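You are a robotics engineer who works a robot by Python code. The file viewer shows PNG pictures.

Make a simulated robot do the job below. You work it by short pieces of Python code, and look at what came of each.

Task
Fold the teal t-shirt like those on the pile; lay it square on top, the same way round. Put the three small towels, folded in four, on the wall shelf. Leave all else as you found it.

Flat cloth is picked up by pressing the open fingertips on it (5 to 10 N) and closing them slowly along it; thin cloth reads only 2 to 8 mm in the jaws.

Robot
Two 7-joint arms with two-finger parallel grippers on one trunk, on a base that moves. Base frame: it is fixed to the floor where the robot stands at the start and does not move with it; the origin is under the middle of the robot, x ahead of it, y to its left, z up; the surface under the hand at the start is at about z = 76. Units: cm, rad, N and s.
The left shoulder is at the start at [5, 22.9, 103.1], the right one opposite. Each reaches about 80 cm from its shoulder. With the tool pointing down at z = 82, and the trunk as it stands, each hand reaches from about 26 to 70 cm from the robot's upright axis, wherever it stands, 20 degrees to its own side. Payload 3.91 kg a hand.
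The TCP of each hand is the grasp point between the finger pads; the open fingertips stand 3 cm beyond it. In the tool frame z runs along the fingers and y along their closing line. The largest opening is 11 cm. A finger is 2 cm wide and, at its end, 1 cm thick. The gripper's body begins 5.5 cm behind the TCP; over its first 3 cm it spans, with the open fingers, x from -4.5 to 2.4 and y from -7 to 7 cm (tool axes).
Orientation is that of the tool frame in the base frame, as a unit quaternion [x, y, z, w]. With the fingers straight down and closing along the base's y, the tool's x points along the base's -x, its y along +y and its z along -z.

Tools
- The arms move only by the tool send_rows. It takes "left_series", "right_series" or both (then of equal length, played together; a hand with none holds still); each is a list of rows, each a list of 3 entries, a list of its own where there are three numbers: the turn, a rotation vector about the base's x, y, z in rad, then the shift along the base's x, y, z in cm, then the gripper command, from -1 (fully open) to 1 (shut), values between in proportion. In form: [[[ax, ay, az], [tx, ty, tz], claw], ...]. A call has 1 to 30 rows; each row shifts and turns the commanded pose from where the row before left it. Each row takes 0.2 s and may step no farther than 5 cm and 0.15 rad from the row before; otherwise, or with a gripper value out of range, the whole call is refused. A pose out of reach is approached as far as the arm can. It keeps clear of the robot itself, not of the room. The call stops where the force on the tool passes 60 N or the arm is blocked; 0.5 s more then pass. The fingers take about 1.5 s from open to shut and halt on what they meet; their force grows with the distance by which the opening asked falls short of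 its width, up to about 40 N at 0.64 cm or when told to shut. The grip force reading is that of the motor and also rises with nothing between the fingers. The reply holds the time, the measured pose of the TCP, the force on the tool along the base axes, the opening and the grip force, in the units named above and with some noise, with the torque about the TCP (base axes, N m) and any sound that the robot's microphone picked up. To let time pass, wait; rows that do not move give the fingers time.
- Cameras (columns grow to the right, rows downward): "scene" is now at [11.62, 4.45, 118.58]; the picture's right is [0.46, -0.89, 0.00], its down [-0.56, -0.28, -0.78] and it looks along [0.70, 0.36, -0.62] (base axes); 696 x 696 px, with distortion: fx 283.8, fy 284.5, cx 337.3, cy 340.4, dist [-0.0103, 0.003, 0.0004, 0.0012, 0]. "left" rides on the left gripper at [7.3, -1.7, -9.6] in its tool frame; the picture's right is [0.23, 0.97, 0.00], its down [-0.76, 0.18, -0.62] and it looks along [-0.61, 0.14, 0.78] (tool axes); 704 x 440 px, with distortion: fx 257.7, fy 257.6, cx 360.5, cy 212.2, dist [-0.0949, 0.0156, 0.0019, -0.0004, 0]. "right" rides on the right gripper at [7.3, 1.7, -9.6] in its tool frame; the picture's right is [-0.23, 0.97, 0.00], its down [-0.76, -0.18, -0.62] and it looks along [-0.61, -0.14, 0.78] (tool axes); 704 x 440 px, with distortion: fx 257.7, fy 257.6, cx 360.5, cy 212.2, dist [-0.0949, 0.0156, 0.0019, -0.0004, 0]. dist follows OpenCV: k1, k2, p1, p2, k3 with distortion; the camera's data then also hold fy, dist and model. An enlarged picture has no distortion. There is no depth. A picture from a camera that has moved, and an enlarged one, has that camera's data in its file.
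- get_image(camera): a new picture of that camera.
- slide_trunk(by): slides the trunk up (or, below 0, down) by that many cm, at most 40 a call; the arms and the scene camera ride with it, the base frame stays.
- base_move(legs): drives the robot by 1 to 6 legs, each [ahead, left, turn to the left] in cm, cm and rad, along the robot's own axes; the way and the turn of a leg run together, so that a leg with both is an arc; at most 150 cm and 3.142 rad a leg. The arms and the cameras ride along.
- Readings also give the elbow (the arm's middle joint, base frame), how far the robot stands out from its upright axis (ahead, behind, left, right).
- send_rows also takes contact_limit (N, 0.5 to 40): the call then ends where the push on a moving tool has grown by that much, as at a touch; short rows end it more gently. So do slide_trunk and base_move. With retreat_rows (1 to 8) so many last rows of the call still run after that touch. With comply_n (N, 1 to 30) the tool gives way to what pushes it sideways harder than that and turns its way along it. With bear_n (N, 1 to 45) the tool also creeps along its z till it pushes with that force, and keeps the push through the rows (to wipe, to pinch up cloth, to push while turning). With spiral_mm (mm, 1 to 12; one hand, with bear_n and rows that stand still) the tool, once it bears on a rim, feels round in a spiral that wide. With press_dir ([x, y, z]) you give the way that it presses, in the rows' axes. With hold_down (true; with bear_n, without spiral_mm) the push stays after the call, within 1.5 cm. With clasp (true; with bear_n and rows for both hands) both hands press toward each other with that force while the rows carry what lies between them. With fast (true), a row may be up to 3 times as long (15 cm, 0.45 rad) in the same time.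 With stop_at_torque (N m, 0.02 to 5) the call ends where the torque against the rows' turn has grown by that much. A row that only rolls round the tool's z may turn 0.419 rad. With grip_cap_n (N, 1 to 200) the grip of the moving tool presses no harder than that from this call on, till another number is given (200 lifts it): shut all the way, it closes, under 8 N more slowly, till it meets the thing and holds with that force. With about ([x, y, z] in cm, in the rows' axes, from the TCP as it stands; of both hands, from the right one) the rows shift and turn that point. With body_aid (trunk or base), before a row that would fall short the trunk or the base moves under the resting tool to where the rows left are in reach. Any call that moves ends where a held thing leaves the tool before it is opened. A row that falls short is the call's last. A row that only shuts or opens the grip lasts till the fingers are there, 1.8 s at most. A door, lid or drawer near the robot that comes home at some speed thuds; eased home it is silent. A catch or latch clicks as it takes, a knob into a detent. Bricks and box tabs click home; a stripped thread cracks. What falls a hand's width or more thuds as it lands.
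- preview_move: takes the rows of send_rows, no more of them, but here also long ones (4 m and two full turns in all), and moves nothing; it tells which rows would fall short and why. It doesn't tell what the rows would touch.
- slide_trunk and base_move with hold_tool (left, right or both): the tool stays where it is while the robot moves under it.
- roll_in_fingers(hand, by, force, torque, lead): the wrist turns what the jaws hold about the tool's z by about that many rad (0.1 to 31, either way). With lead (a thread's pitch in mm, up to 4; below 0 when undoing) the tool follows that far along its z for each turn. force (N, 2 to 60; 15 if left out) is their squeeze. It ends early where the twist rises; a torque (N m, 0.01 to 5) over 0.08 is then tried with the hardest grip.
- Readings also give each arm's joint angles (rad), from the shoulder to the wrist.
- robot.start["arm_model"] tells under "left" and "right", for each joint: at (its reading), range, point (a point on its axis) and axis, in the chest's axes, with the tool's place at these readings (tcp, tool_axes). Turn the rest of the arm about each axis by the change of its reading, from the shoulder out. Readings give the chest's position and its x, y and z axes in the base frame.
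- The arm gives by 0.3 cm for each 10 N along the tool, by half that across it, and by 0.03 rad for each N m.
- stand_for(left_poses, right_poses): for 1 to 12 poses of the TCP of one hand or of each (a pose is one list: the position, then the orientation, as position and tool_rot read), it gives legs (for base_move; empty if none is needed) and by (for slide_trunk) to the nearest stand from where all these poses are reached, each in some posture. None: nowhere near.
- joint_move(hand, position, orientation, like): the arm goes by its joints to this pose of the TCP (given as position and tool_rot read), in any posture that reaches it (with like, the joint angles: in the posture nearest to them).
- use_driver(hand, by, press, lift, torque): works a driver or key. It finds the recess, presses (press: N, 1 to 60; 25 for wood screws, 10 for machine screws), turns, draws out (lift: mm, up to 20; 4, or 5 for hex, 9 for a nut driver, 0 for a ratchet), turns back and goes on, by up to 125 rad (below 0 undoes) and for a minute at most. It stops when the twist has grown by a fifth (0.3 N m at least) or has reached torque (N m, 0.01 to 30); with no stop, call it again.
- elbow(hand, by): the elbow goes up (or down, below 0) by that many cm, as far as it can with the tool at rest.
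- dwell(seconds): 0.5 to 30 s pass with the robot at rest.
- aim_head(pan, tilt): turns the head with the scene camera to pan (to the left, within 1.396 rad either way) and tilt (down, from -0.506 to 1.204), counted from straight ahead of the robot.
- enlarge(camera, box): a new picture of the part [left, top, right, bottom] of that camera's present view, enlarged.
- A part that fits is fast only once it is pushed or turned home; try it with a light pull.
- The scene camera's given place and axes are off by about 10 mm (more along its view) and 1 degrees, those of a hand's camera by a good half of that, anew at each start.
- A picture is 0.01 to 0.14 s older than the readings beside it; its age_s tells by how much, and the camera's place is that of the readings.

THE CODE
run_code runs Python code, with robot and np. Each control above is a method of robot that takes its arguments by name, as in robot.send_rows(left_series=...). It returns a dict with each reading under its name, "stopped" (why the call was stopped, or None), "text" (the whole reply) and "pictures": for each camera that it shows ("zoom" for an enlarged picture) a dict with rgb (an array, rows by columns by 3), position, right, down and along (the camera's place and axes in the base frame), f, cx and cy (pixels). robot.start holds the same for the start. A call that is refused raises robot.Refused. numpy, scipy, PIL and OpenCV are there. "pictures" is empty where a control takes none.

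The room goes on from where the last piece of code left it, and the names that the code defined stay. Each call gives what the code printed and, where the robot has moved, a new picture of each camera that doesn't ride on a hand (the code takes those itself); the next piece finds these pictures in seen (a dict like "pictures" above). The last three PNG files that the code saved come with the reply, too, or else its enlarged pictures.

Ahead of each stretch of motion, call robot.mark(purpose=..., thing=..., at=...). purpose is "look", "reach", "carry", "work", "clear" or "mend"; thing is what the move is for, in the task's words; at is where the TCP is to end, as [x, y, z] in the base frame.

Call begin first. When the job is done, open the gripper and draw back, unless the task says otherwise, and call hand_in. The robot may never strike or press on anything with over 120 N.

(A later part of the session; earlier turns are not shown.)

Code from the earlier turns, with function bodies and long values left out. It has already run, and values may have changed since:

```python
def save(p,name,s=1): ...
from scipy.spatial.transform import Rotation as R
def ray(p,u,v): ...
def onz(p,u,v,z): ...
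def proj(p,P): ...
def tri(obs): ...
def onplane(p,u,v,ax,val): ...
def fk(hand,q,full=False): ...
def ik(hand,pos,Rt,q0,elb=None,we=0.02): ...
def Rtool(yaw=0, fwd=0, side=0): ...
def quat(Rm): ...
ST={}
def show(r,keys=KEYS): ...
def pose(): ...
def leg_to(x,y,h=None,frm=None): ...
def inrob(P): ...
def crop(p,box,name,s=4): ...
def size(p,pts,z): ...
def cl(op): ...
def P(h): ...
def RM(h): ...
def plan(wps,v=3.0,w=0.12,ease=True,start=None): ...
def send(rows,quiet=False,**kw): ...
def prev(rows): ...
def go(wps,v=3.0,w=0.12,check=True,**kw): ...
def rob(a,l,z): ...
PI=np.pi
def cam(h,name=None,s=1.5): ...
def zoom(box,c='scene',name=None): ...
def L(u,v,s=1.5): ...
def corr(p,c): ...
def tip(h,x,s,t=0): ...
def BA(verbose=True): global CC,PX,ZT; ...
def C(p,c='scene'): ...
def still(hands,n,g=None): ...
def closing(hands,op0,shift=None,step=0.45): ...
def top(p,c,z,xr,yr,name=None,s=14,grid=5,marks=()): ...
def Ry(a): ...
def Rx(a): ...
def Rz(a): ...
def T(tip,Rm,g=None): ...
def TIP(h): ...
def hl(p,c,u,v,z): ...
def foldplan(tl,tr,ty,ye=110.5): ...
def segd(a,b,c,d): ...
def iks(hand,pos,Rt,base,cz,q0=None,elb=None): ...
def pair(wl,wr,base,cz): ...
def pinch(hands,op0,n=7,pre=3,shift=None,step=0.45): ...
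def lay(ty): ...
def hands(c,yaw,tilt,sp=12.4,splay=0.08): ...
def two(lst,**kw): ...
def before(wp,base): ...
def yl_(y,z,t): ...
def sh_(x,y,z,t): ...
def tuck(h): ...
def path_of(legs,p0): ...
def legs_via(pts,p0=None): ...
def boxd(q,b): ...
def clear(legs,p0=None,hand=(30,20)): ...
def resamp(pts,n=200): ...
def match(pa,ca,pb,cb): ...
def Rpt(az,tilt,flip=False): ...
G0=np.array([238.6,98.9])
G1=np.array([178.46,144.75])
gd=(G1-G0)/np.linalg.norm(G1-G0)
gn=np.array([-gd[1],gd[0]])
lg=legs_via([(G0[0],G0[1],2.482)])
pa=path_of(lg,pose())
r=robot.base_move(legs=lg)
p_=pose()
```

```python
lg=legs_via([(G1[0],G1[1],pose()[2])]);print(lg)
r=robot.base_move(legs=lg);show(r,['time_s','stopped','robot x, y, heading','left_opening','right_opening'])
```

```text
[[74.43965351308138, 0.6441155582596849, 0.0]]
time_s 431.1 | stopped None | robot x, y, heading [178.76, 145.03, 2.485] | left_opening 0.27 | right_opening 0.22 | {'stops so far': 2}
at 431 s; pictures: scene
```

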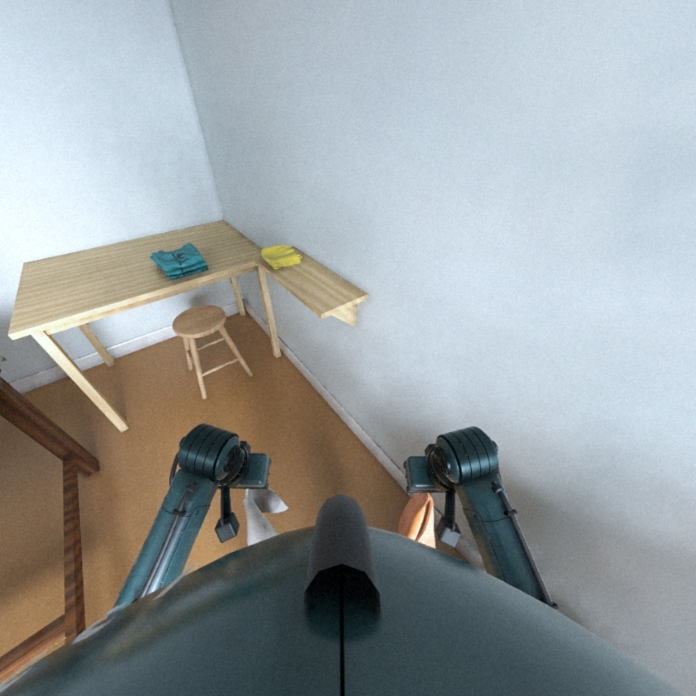

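```python
lg=legs_via([(150,152,PI+0.12),(100,140,PI)]);pa=path_of(lg,pose());print(lg,pa[:,1].min(),pa[:,1].max())
r=robot.base_move(legs=lg);show(r,['time_s','stopped','robot x, y, heading','left_opening','right_opening'])
```

```text
[[30.335321323296288, 0.9264270999851117, 0.7765926535897933], [50.65998559506108, 8.98559654281466, -0.1200000000000001]] 140.0 152.44148249832205
time_s 440.1 | stopped None | robot x, y, heading [99.56, 138.78, -3.128] | left_opening 0.27 | right_opening 0.22 | {'stops so far': 2}
at 440 s; pictures: scene
```

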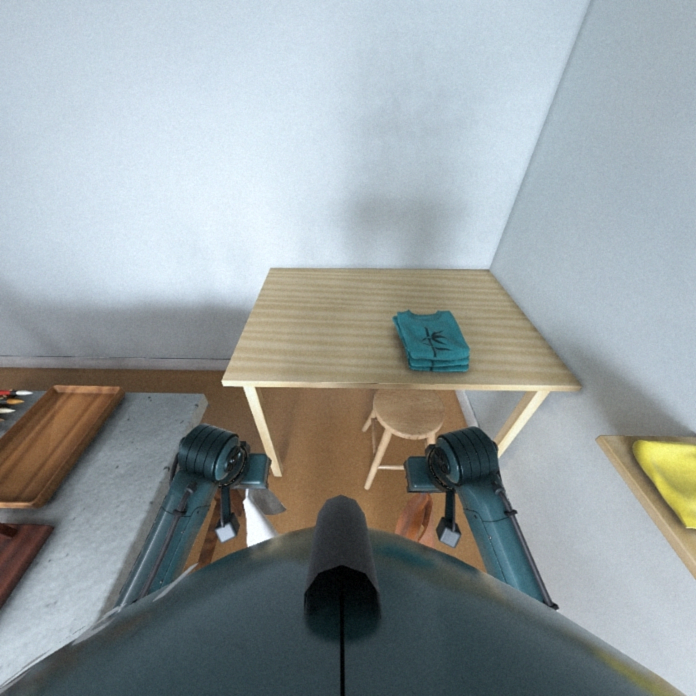

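```python
h_=pose()[2]
wl=[T(rob(47,19,100),Rpt(h_-0.7,0.55,True)@np.eye(3)),T(rob(58,20,116),Rpt(h_-0.1,1.0,True))]
wr=[T(rob(47,-15,100),Rpt(h_+0.7,0.55)),T(rob(60,-10,116),Rpt(h_+0.1,1.0))]
print(np.round(RM('left'),2).T,np.round(wl[0][1],2).T)
for a_,b_ in zip(wl,wr): print(pair(a_,b_,pose(),127.2))
# smoother: one slerp from the present pose to the last one, hands going out first
from scipy.spatial.transform import Slerp
def mid(Ra,Rb,t): return Slerp([0,1],R.from_matrix([Ra,Rb]))(t).as_matrix()
wl[0]=T(rob(47,19,99),mid(RM('left'),wl[1][1],0.5));wr[0]=T(rob(47,-15,99),mid(RM('right'),wr[1][1],0.5))
print(pair(wl[0],wr[0],pose(),127.2))
rows=plan({'left':wl,'right':wr},v=3.2);print(prev(rows))
```

```text
[[ 0.98  0.02 -0.2 ]
 [ 0.02 -1.    0.  ]
 [-0.2  -0.01 -0.98]] [[-0.63 -0.77  0.  ]
 [-0.66  0.54  0.52]
 [-0.4   0.33 -0.85]]
L err 0.0 m 0.41 j6 el [ 84.12  98.7  103.61] | R err 0.0 m 0.38 j6 el [ 81.46 175.89 102.75] wr_r [ 38.2  -22.41  -8.45]| d 36.0
L err 0.0 m 0.44 j4 el [ 76.05 100.5  107.81] | R err 0.0 m 0.43 j6 el [ 70.9  168.21 107.8 ] wr_r [ 41.58 -11.85   0.69]| d 30.6
L err 0.0 m 0.19 j6 el [ 84.31 106.36  99.55] | R err 0.0 m 0.16 j6 el [ 82.65 166.93  98.87] wr_r [ 34.37 -12.1  -10.42]| d 28.1
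preview 17 rows: every row is in reach
True
at 444 s; pictures: scene
```

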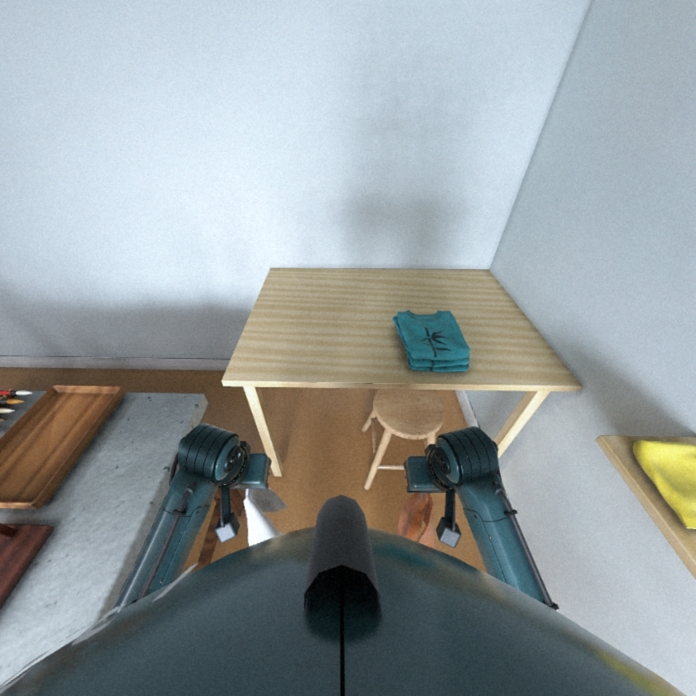

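```python
send(rows)
print(ST['stands out'])
pH=cam('scene');zH=zoom([230,230,470,470],'scene','z.png');pl=cam('left','l.png',1.2);pr=cam('right','r.png',1.2)
```

```text
time_s 451.5 | stopped None | left_position [44.26, 117.72, 117.66] | left_force [-0.8, -0.5, 0.1] | left_opening 0.27 | left_elbow [76.02, 99.0, 109.2] | right_position [41.86, 148.25, 117.59] | right_force [-0.5, 0.4, -0.1] | right_opening 0.22 | right_elbow [70.59, 169.52, 108.9] | {"left joints allow a turn about the tool's z of": [3.142, -2.793], "right joints allow a turn about the tool's z of": [2.269, -3.491], 'stops so far': 2}
[61.0, 30.0, 47.0, 38.0]
at 452 s; pictures: scene, z.png, l.png, r.png
```

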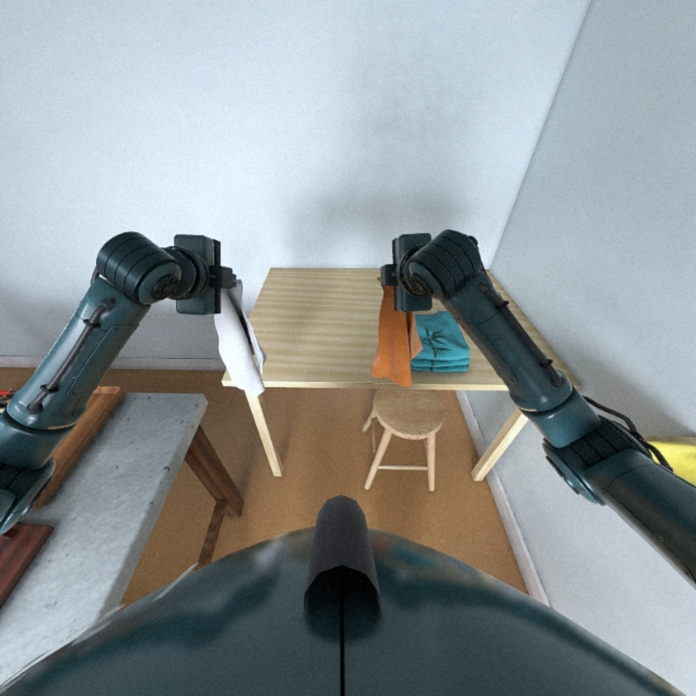

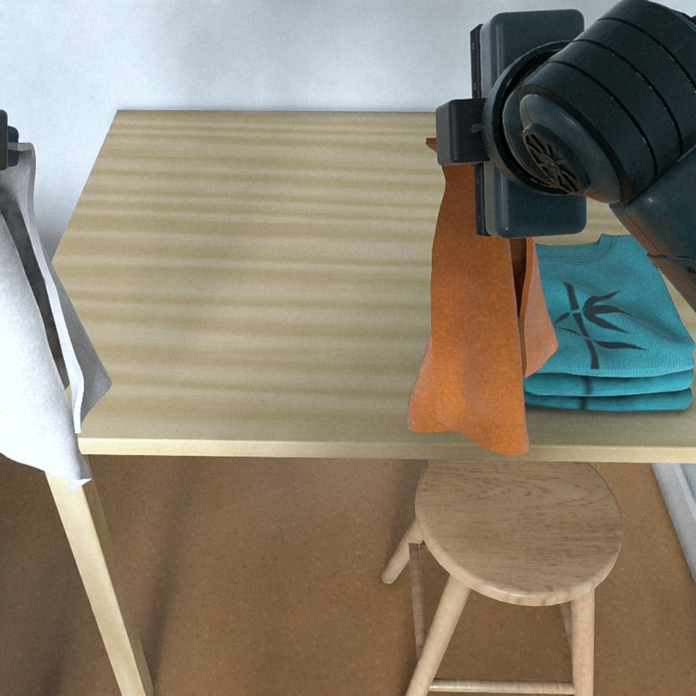

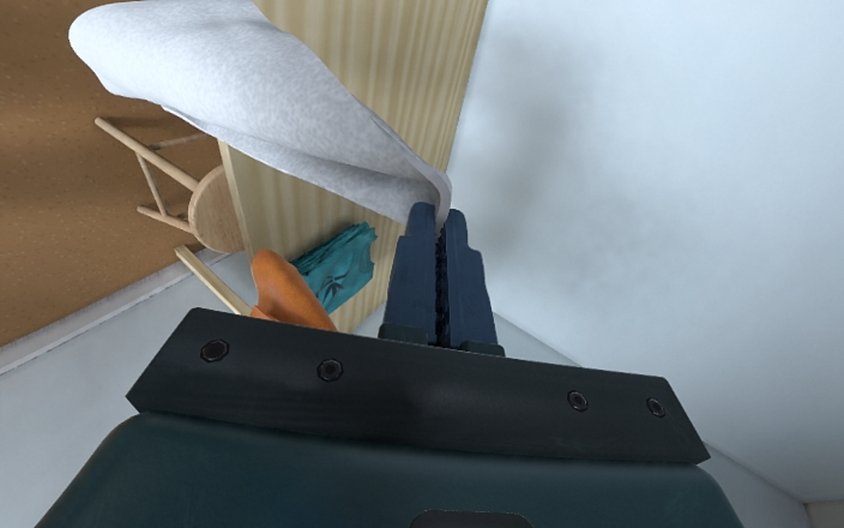

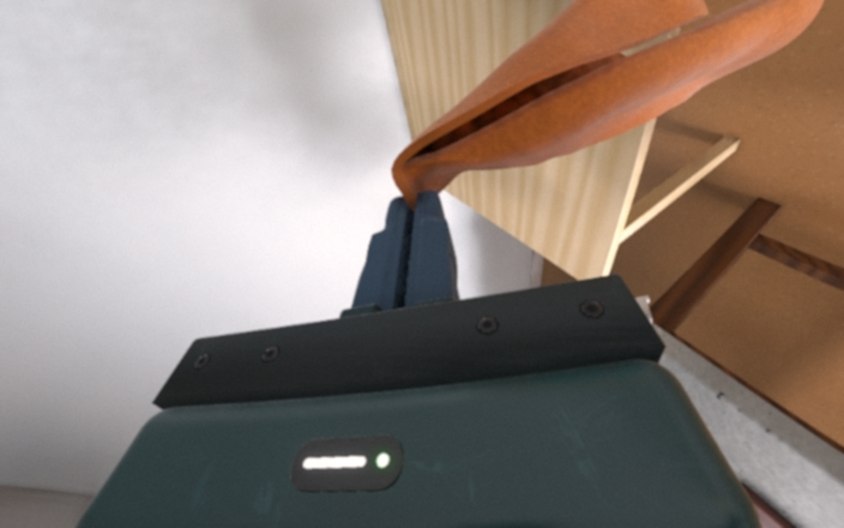

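```python
zW=zoom([175,265,315,405],'scene','zW.png');zO=zoom([335,260,475,400],'scene','zO.png')
```

```text
at 457 s; pictures: zW.png, zO.png
```

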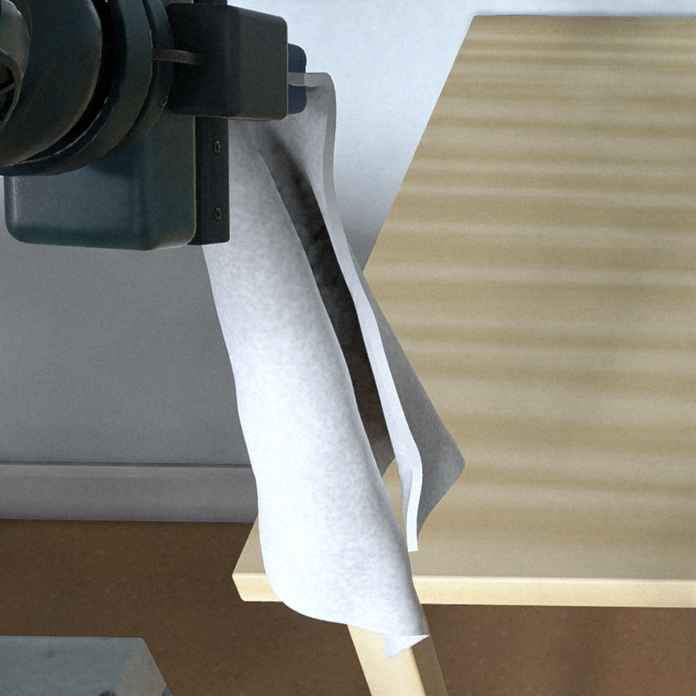

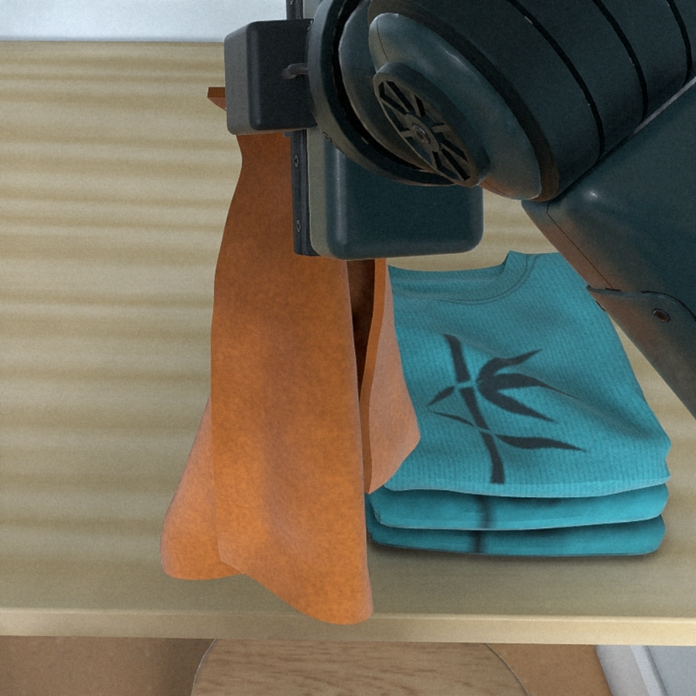

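```python
robot.mark(purpose='carry',thing='orange small towel',at=[21,144,81])
lg=legs_via([(62.5,135.0,PI)]);print(lg)
r=robot.base_move(legs=lg);show(r,['time_s','stopped','robot x, y, heading','left_position','right_position','left_elbow'])
pH2=cam('scene');zW2=zoom([175,265,315,405],'scene','zW.png');zO2=zoom([335,260,475,400],'scene','zO.png')
```

```text
[[37.04505216494704, 3.518341936368229, -0.013592653589793002]]
time_s 459.1 | stopped None | robot x, y, heading [62.82, 134.94, 3.14] | left_position [7.53, 114.92, 117.69] | right_position [5.59, 145.44, 117.68] | left_elbow [38.89, 95.71, 109.1] | {'stops so far': 2}
at 460 s; pictures: scene, zW.png, zO.png
```

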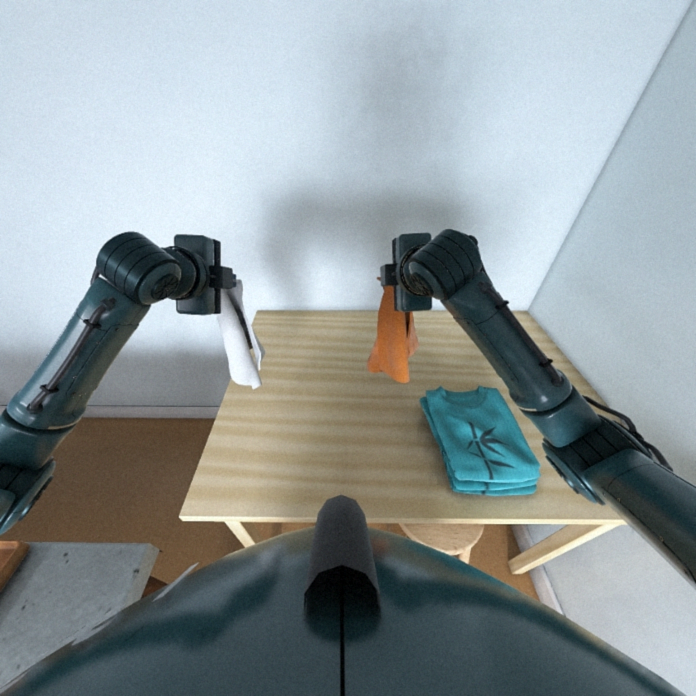

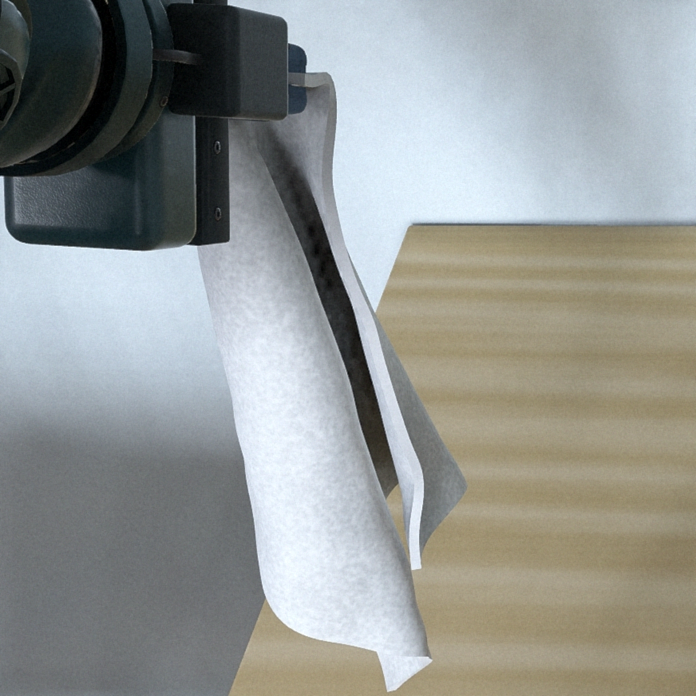

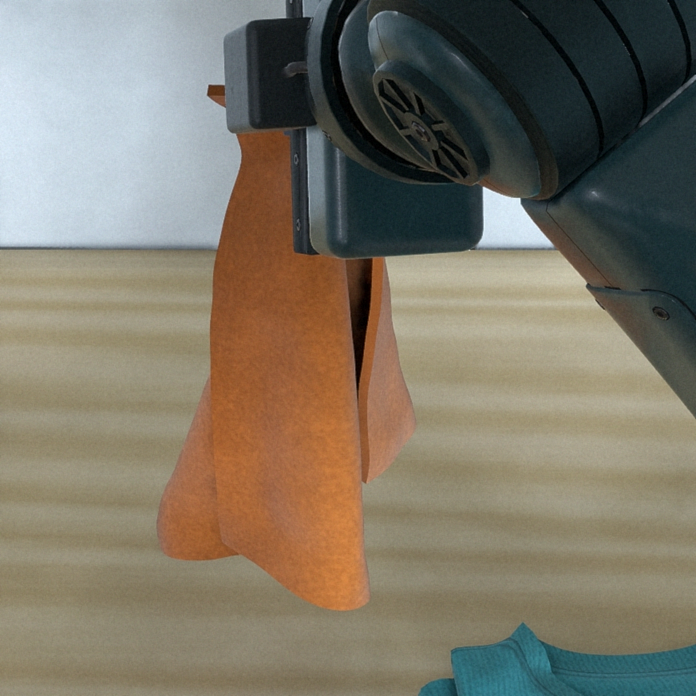

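```python
wr=[T([-9,144.5,113],Rpt(PI,1.05)),T([-9,144.5,108.5],Rpt(PI,1.05)),T([5,144,93.5],Rpt(PI,0.9)),T([20.5,143.5,78.6],Rpt(PI,0.72))]
go({'right':wr},v=[3,2,3,2.8])
p=cam('scene');top(p,'scene',77,(-25,33),(100,165),'t.png',s=13);pr=cam('right','r.png',1.2)
```

```text
preview 22 rows: every row is in reach
time_s 468.2 | stopped None | left_position [7.41, 114.91, 117.63] | left_force [-0.8, -0.5, 0.1] | left_opening 0.27 | left_elbow [38.8, 95.72, 109.11] | right_position [22.38, 143.49, 80.78] | right_force [-0.9, 0.2, 0.4] | right_opening 0.22 | right_elbow [53.2, 167.31, 98.01] | {"right joints allow a turn about the tool's z of": [1.047, -3.84], 'stops so far': 2}
at 469 s; pictures: scene, t.png, r.png
```

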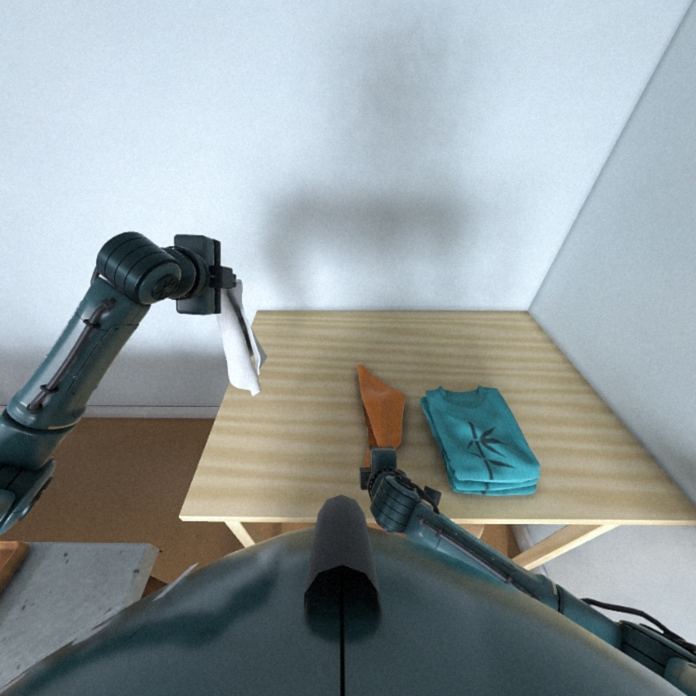

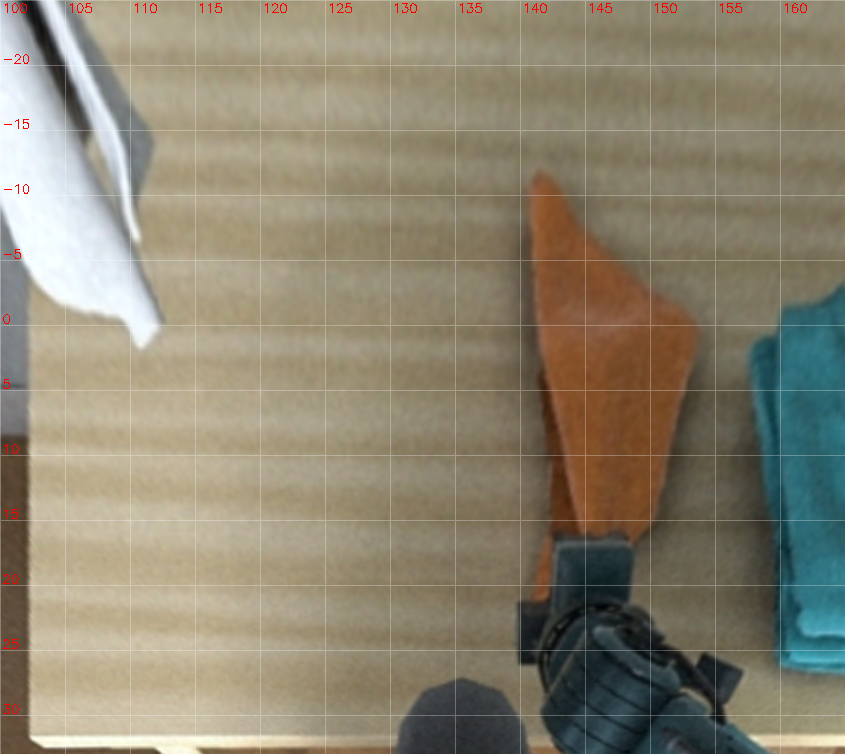

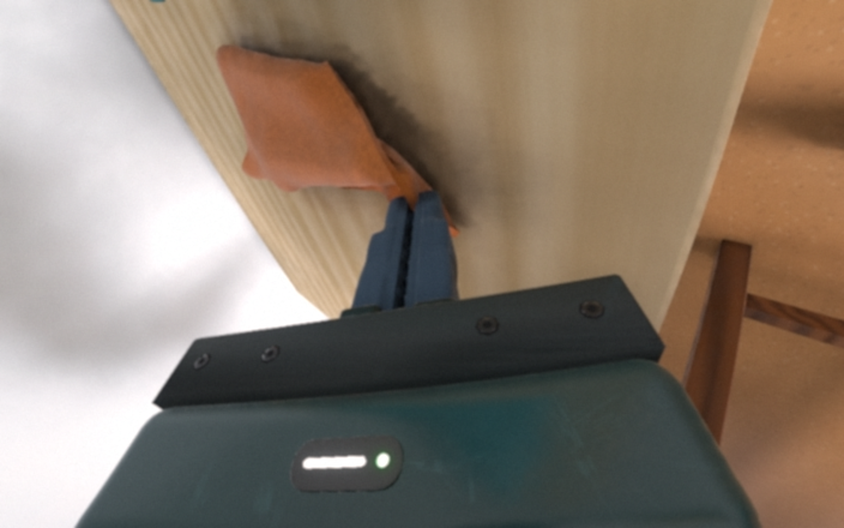

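```python
RG=Rtool(PI+0.3,1.35)
RLp=Rpt(PI-0.1,1.0,True)
t0=TIP('right');R0=RM('right')
wr=[T(t0+[0.2,0,0.25],R0,cl(2.0)),T(t0+[4,0,5],R0,cl(3.0)),T([21,140,92],mid(R0,RG,0.55)),T([13.5,134.5,99],RG)]
tl=TIP('left')
wl=[T(tl,RM('left')),T(tl+[0,1,0.8],RLp),T([3.5,122,120],RLp),T([3,128,122],RLp)]
print(pair(wl[-1],wr[-1],pose(),127.2))
rows=plan({'left':wl,'right':wr},v=[1,2,2.5,2.2]);print(prev(rows))
```

```text
L err 0.0 m 0.31 j6 el [ 30.6  106.38 113.17] | R err 0.0 m 0.21 j2 el [ 61.45 151.13  97.09] wr_r [ 28.78  -5.87 -23.38]| d 27.4
preview 19 rows: every row is in reach
True
at 469 s; pictures: scene
```

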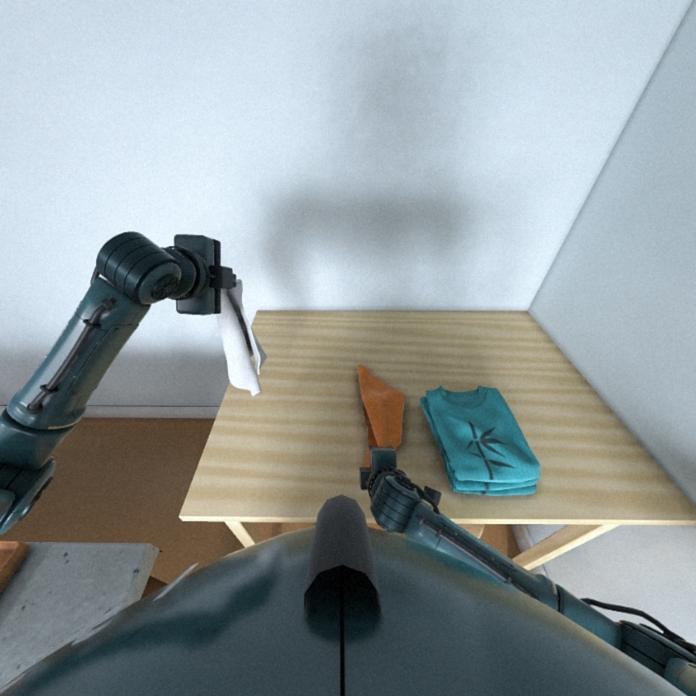

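```python
robot.mark(purpose='clear',thing='orange small towel',at=[24,143.5,83])
send({'right':[[[0,0,0],[0.1,0,0.15],cl(2.0)]]*1+[[[0,0,0],[0.2,0,0.2],cl(2.4)]]*2},quiet=True)
robot.mark(purpose='reach',thing='second corner of the white small towel',at=list(map(float,wr[-1][0])))
go({'left':wl[1:],'right':wr[1:]},v=[2,2.5,2.2])
import time;time.sleep(2.5)
pS=cam('scene');uv=proj(C(pS),np.array([[3,130,99.]]))[0];print(uv)
zS=zoom([uv[0]-60,uv[1]-80,uv[0]+60,uv[1]+40],'scene','z.png');pl=cam('left','l.png',1.5);pr=cam('right','r.png',1.5)
```

```text
preview 17 rows: every row is in reach
time_s 474.1 | stopped None | left_position [5.54, 127.73, 123.62] | left_force [-0.7, -0.6, 0.1] | left_opening 0.27 | left_elbow [30.81, 106.22, 113.49] | right_position [16.23, 135.31, 99.62] | right_force [-0.6, 0.4, 0.3] | right_opening 2.88 | right_elbow [55.8, 160.01, 96.29] | {"left joints allow a turn about the tool's z of": [3.316, -2.094], "right joints allow a turn about the tool's z of": [0.0, -5.411], 'stops so far': 2}
[317.32 342.97]
at 478 s; pictures: scene, z.png, l.png, r.png
```

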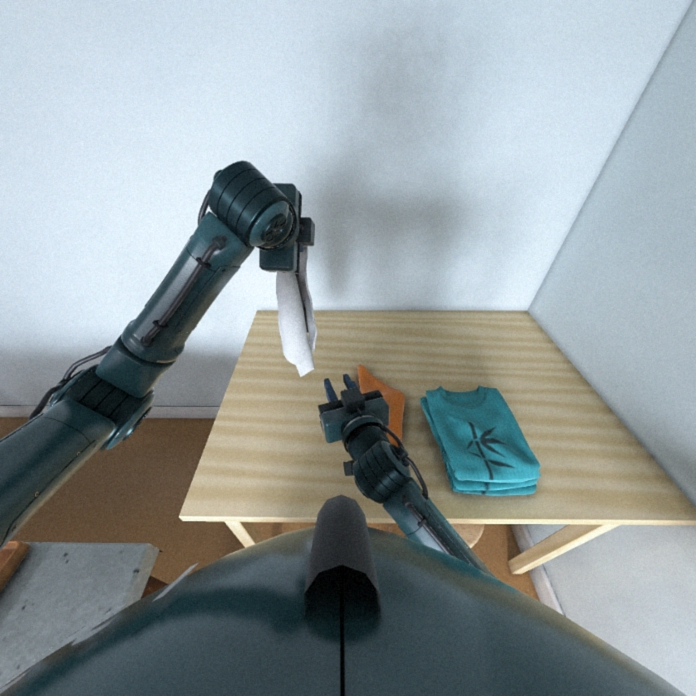

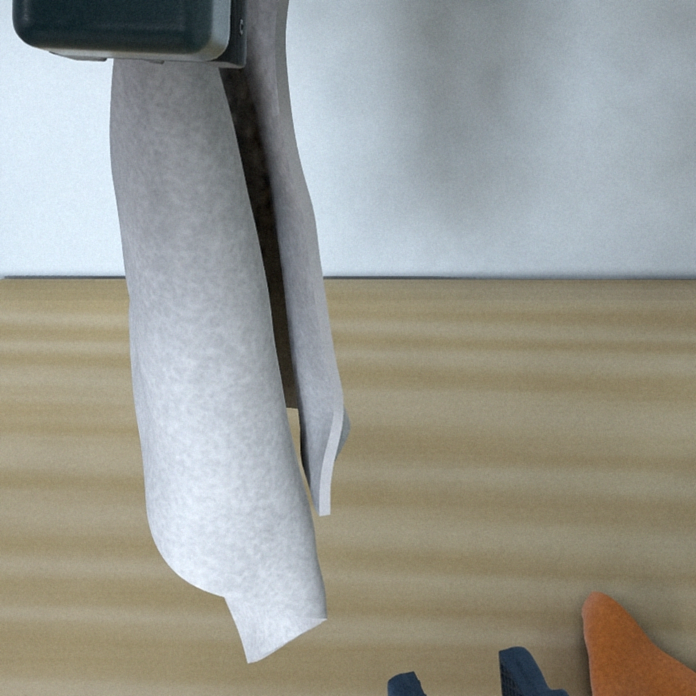

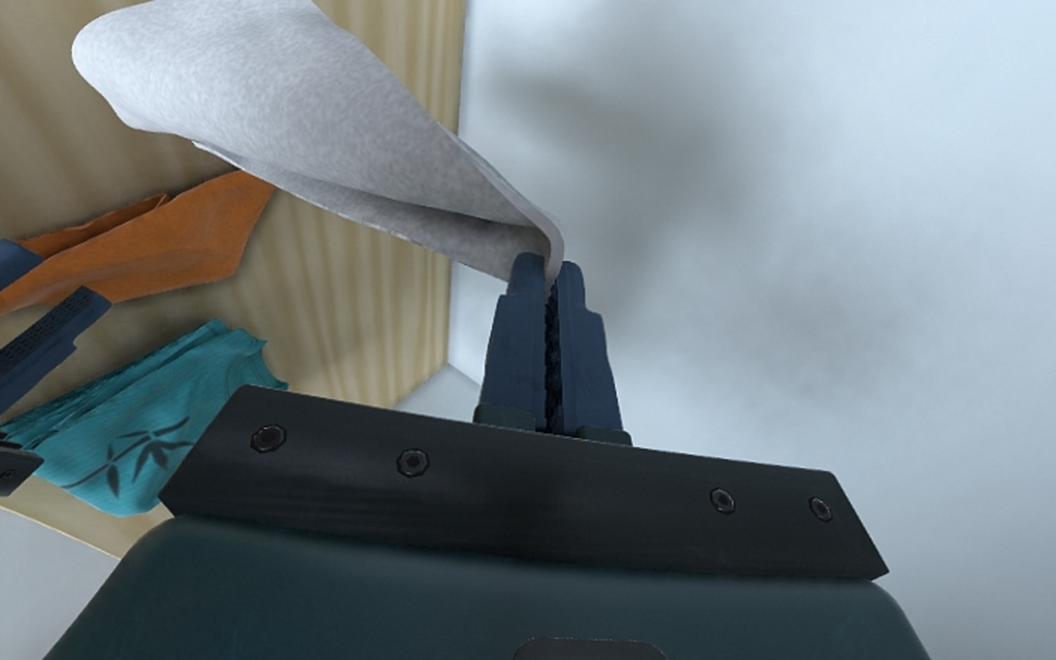

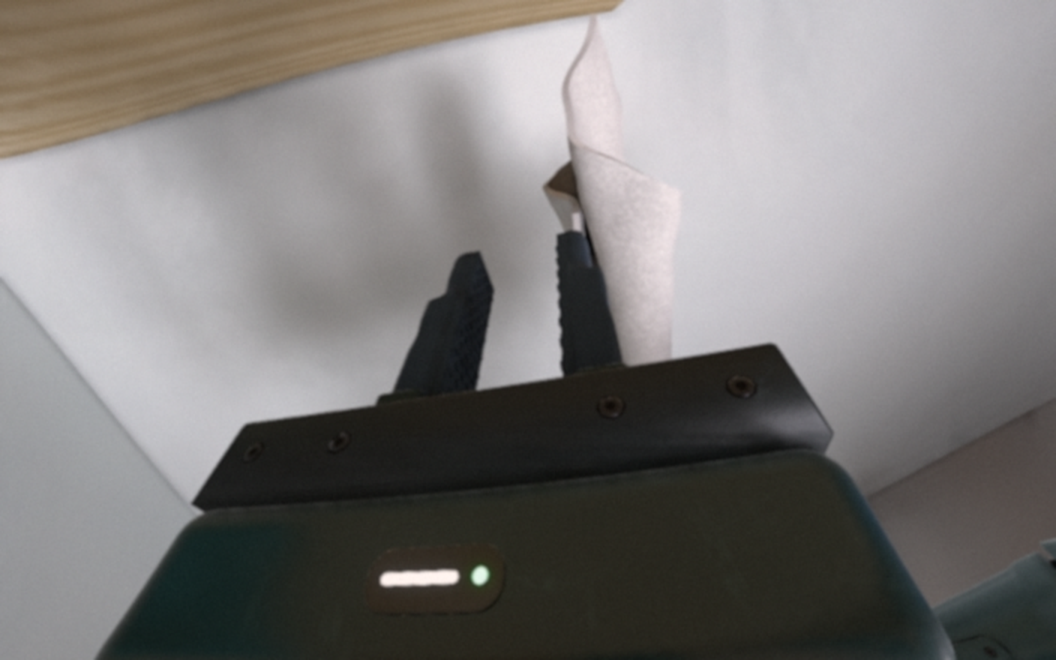

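```python
print(tri([(C(zS),324,515),(C(pr,'right'),*L(577,214))]),tri([(C(zS),324,515),(C(pr,'right'),*L(577,214)),(C(pl,'left'),*L(193,143))]))
time.sleep(3)
zS=zoom([uv[0]-40,uv[1]-45,uv[0]+40,uv[1]+35],'scene','z.png');zR=zoom([330,60,470,200],'right','zr.png')
zS2=zoom([uv[0]-40,uv[1]-45,uv[0]+40,uv[1]+35],'scene','z2.png')
```

```text
(array([  5.79, 129.44,  99.27]), [0.2627146501968387, 0.2627146501968507]) (array([  5.79, 129.45,  99.28]), [0.2810547751322232, 0.24449888576010248, 0.03787606928970845])
at 478 s; pictures: z.png, zr.png, z2.png
```

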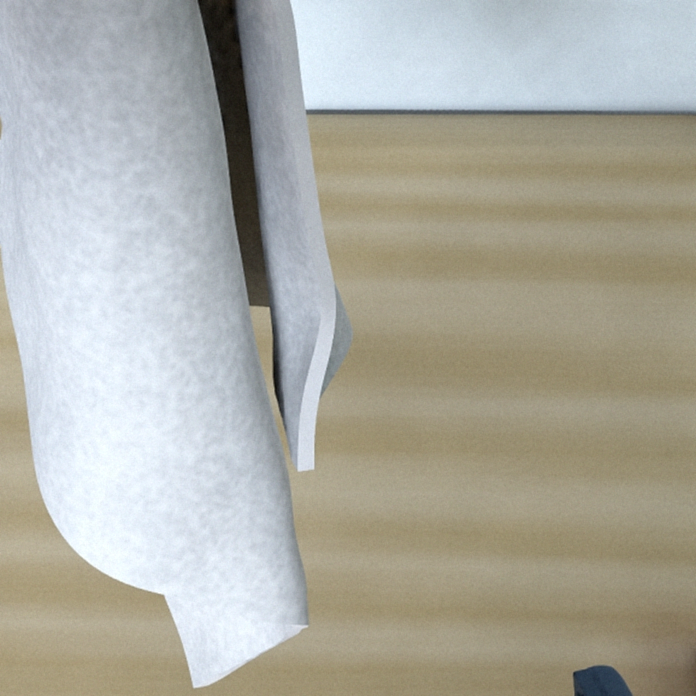

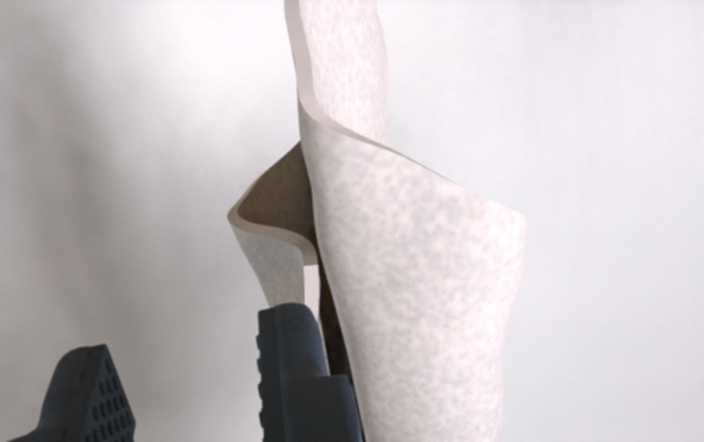

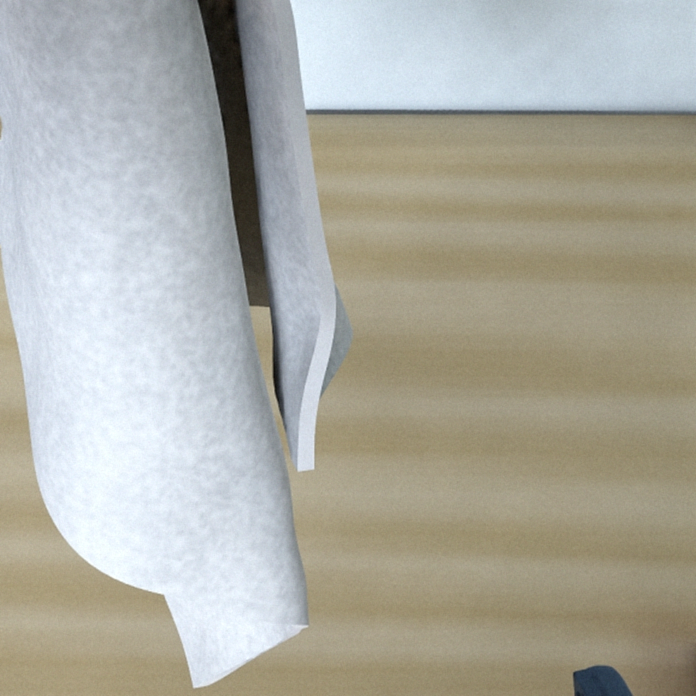

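```python
s_,r_=C(zS2),C(zR,'right')
for n,o in dict(B=[(s_,306,470),(r_,311,264)],apex=[(s_,352,342),(r_,229,217)],v1=[(s_,305,626),(r_,302,108)],v2=[(s_,50,510),(r_,526,215)],inner=[(s_,270,307),(r_,300,143)]).items():
    X,e=tri(o);print(n,np.round(X,1),np.round(e,2))
# silhouettes cut at the height of the grip
for n,(q,pts) in dict(scene_fold=(s_,[(270,380),(280,430),(290,480),(296,530)]),scene_hem=(s_,[(306,470),(308,420),(320,370),(328,320)]),right_fold=(r_,[(312,200),(320,260),(335,320),(352,380)])).items():
    print(n,[np.round(onz(q,u,v,100.3),1).tolist() for u,v in pts])
# fingertips as the right camera and the scene camera see them
t=TIP('right');Rr=RM('right');print(t,np.round(Rr,2).T)
for s in(1,-1):
    f=t+s*Rr[:,1]*1.44+Rr[:,0]*0.7;print(s,f.round(1),proj(r_,f[None]).round(),proj(C(zS),(t+s*Rr[:,1]*1.44-Rr[:,0]*0.7)[None]).round())
```

```text
B [  5.9 129.2  99.2] [0.15 0.15]
apex [ -0.5 129.9  98.1] [0.12 0.12]
v1 [  7.3 129.1  95.1] [0.22 0.22]
v2 [  7.3 123.   99.2] [0.23 0.23]
inner [ -3.4 126.6  96.5] [0.62 0.62]
scene_fold [[3.7, 128.0, 100.3], [5.6, 128.4, 100.3], [7.4, 128.8, 100.3], [9.1, 129.1, 100.3]]
scene_hem [[7.1, 129.2, 100.3], [5.2, 129.1, 100.3], [3.3, 129.3, 100.3], [1.3, 129.4, 100.3]]
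right_fold [[-17.5, 121.1, 100.3], [0.2, 127.2, 100.3], [8.5, 129.8, 100.3], [13.2, 131.3, 100.3]]
[ 13.44 134.44  98.95] [[ 0.21  0.07 -0.97]
 [ 0.3  -0.95 -0.  ]
 [-0.93 -0.29 -0.22]]
1 [ 14.  133.1  98.3] [[260. 315.]] [[453. 694.]]
-1 [ 13.2 135.9  98.3] [[112. 347.]] [[574. 667.]]
at 478 s; pictures: none, as the robot has not moved
```

```python
go({'right':[T([9.5,131.0,100.0],RG),T([6.6,130.15,100.2],RG)]},v=[1.8,1.0])
time.sleep(1.5)
zS=zoom([uv[0]-30,uv[1]-30,uv[0]+30,uv[1]+30],'scene','z.png');zR=zoom([290,80,450,240],'right','zr.png')
```

```text
preview 7 rows: every row is in reach
time_s 480.5 | stopped None | left_position [5.52, 127.7, 123.62] | left_force [-0.7, -0.5, 0.3] | left_opening 0.27 | left_elbow [30.81, 106.11, 113.49] | right_position [9.52, 130.95, 100.88] | right_force [-0.5, 0.4, 0.6] | right_opening 2.88 | right_elbow [48.89, 155.9, 97.6] | {"right joints allow a turn about the tool's z of": [0.0, -5.585], 'stops so far': 2}
at 481 s; pictures: scene, z.png, zr.png
```

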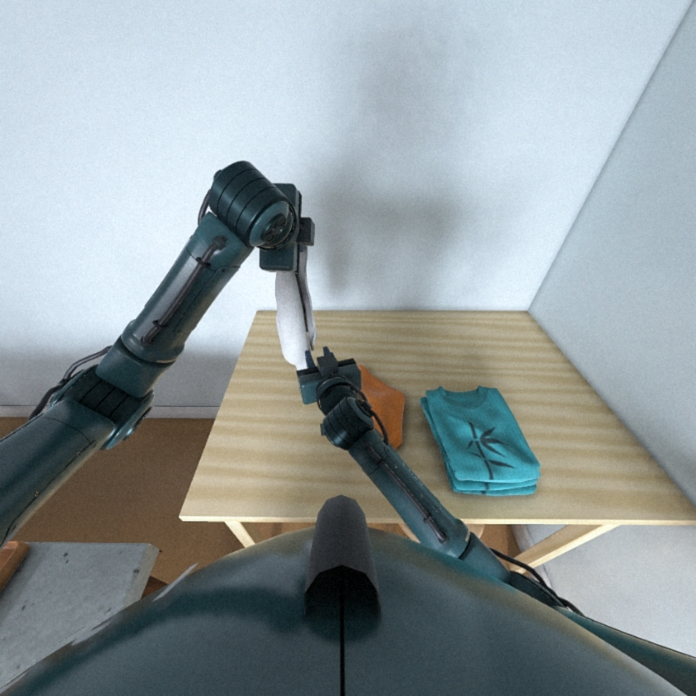

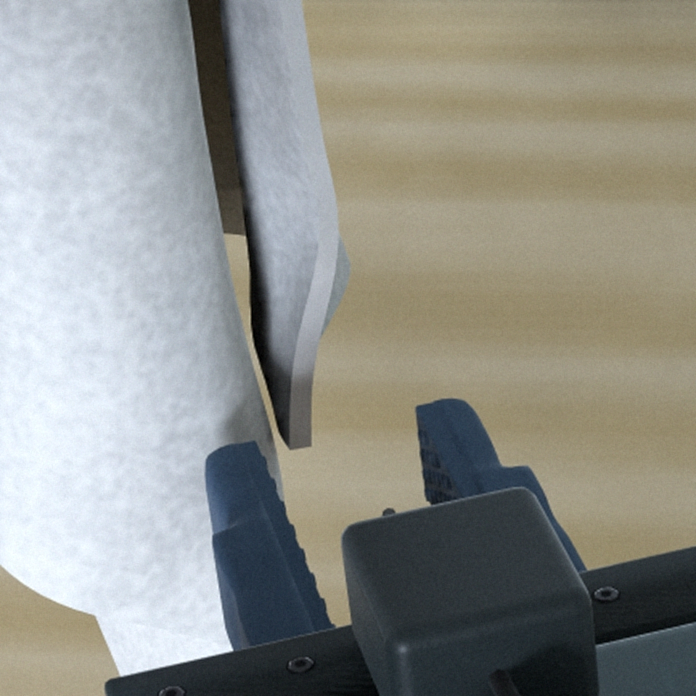

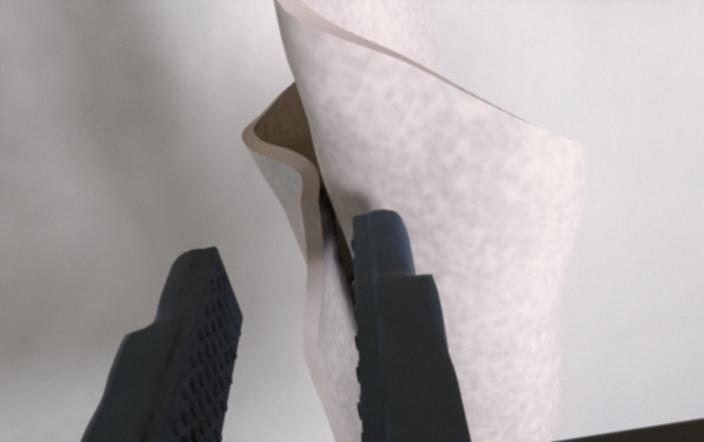

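```python
print(tri([(C(zS),301,447),(C(zR,'right'),311,200)]))
go({'right':[T([5.7,130.35,100.2],RG),T([3.9,130.1,100.15],RG)]},v=[0.6,0.8],quiet=True)
time.sleep(1.5)
zS=zoom([uv[0]-30,uv[1]-35,uv[0]+30,uv[1]+25],'scene','z.png');zR=zoom([290,80,450,240],'right','zr.png')
```

```text
(array([  5.73, 129.27,  99.21]), [0.054820356842436024, 0.05482035684245073])
preview 6 rows: every row is in reach
at 483 s; pictures: scene, z.png, zr.png
```

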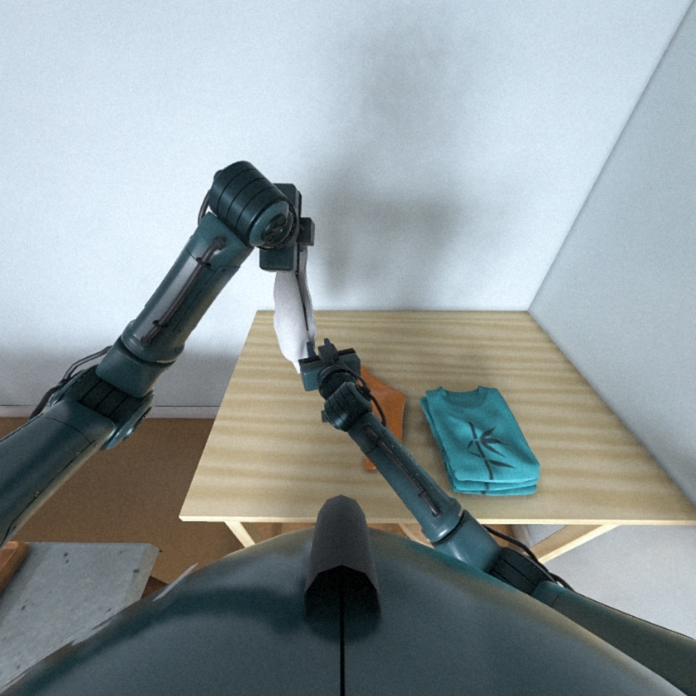

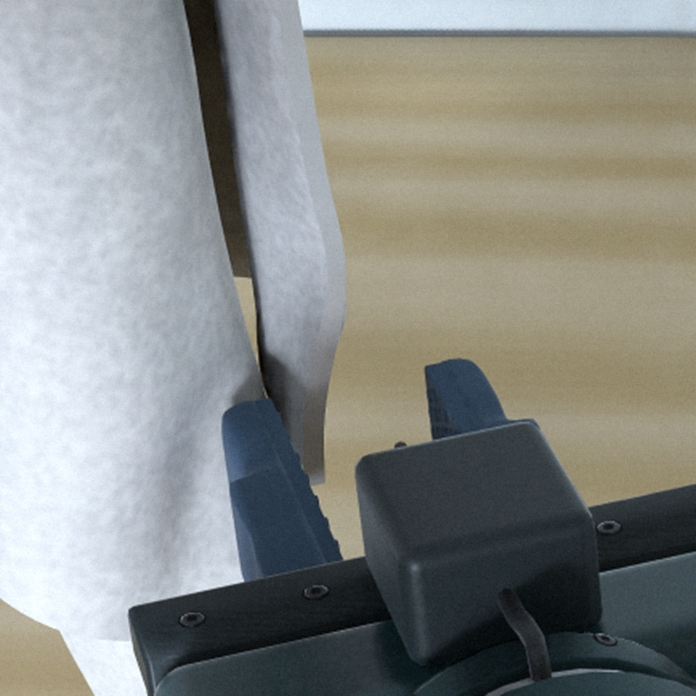

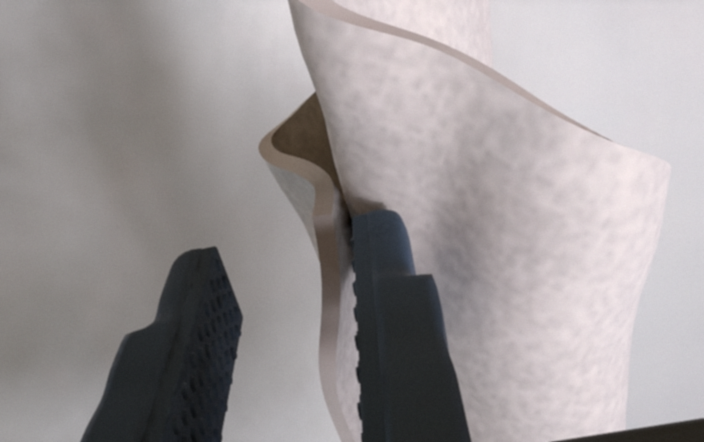

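```python
X,e=tri([(C(zS),315,484),(C(zR,'right'),324,218)]);print(X,e)
print('corner in tool frame from the tips',np.round(RM('right').T@(X-TIP('right')),2))
X,e=tri([(C(zS),268,402),(C(zR,'right'),353,217)]);print(X,e,np.round(RM('right').T@(X-TIP('right')),2))
```

```text
[  5.08 129.51  99.15] [0.08222387461575667, 0.08222387461573744]
corner in tool frame from the tips [ 1.27  0.98 -0.72]
[  3.34 128.51  99.7 ] [0.09658605315476662, 0.09658605315479174] [0.29 1.42 1.07]
at 483 s; pictures: none, as the robot has not moved
```

```python
rows=plan({'right':[T([2.2,129.85,99.75],RG)]},v=0.8)
c=closing(['right'],2.9,shift={'right':[-0.2,-0.5,0]},step=0.6)
send({'right':rows['right']+c['right']})
zS=zoom([uv[0]-30,uv[1]-35,uv[0]+30,uv[1]+25],'scene','z.png');zR=zoom([290,80,450,240],'right','zr.png')
```

```text
time_s 485.1 | stopped None | left_position [5.52, 127.71, 123.62] | left_force [-0.8, -0.5, 0.3] | left_opening 0.27 | left_elbow [30.81, 106.11, 113.49] | right_position [4.78, 130.24, 100.33] | right_force [-0.7, 0.4, 0.4] | right_opening 0.27 | right_elbow [45.49, 154.3, 99.01] | {'left_mean force': [-0.81, -0.53, 0.28], 'right_mean force': [-0.66, 0.37, 0.45], "right joints allow a turn about the tool's z of": [0.0, -5.411], 'stops so far': 2}
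at 486 s; pictures: scene, z.png, zr.png
```

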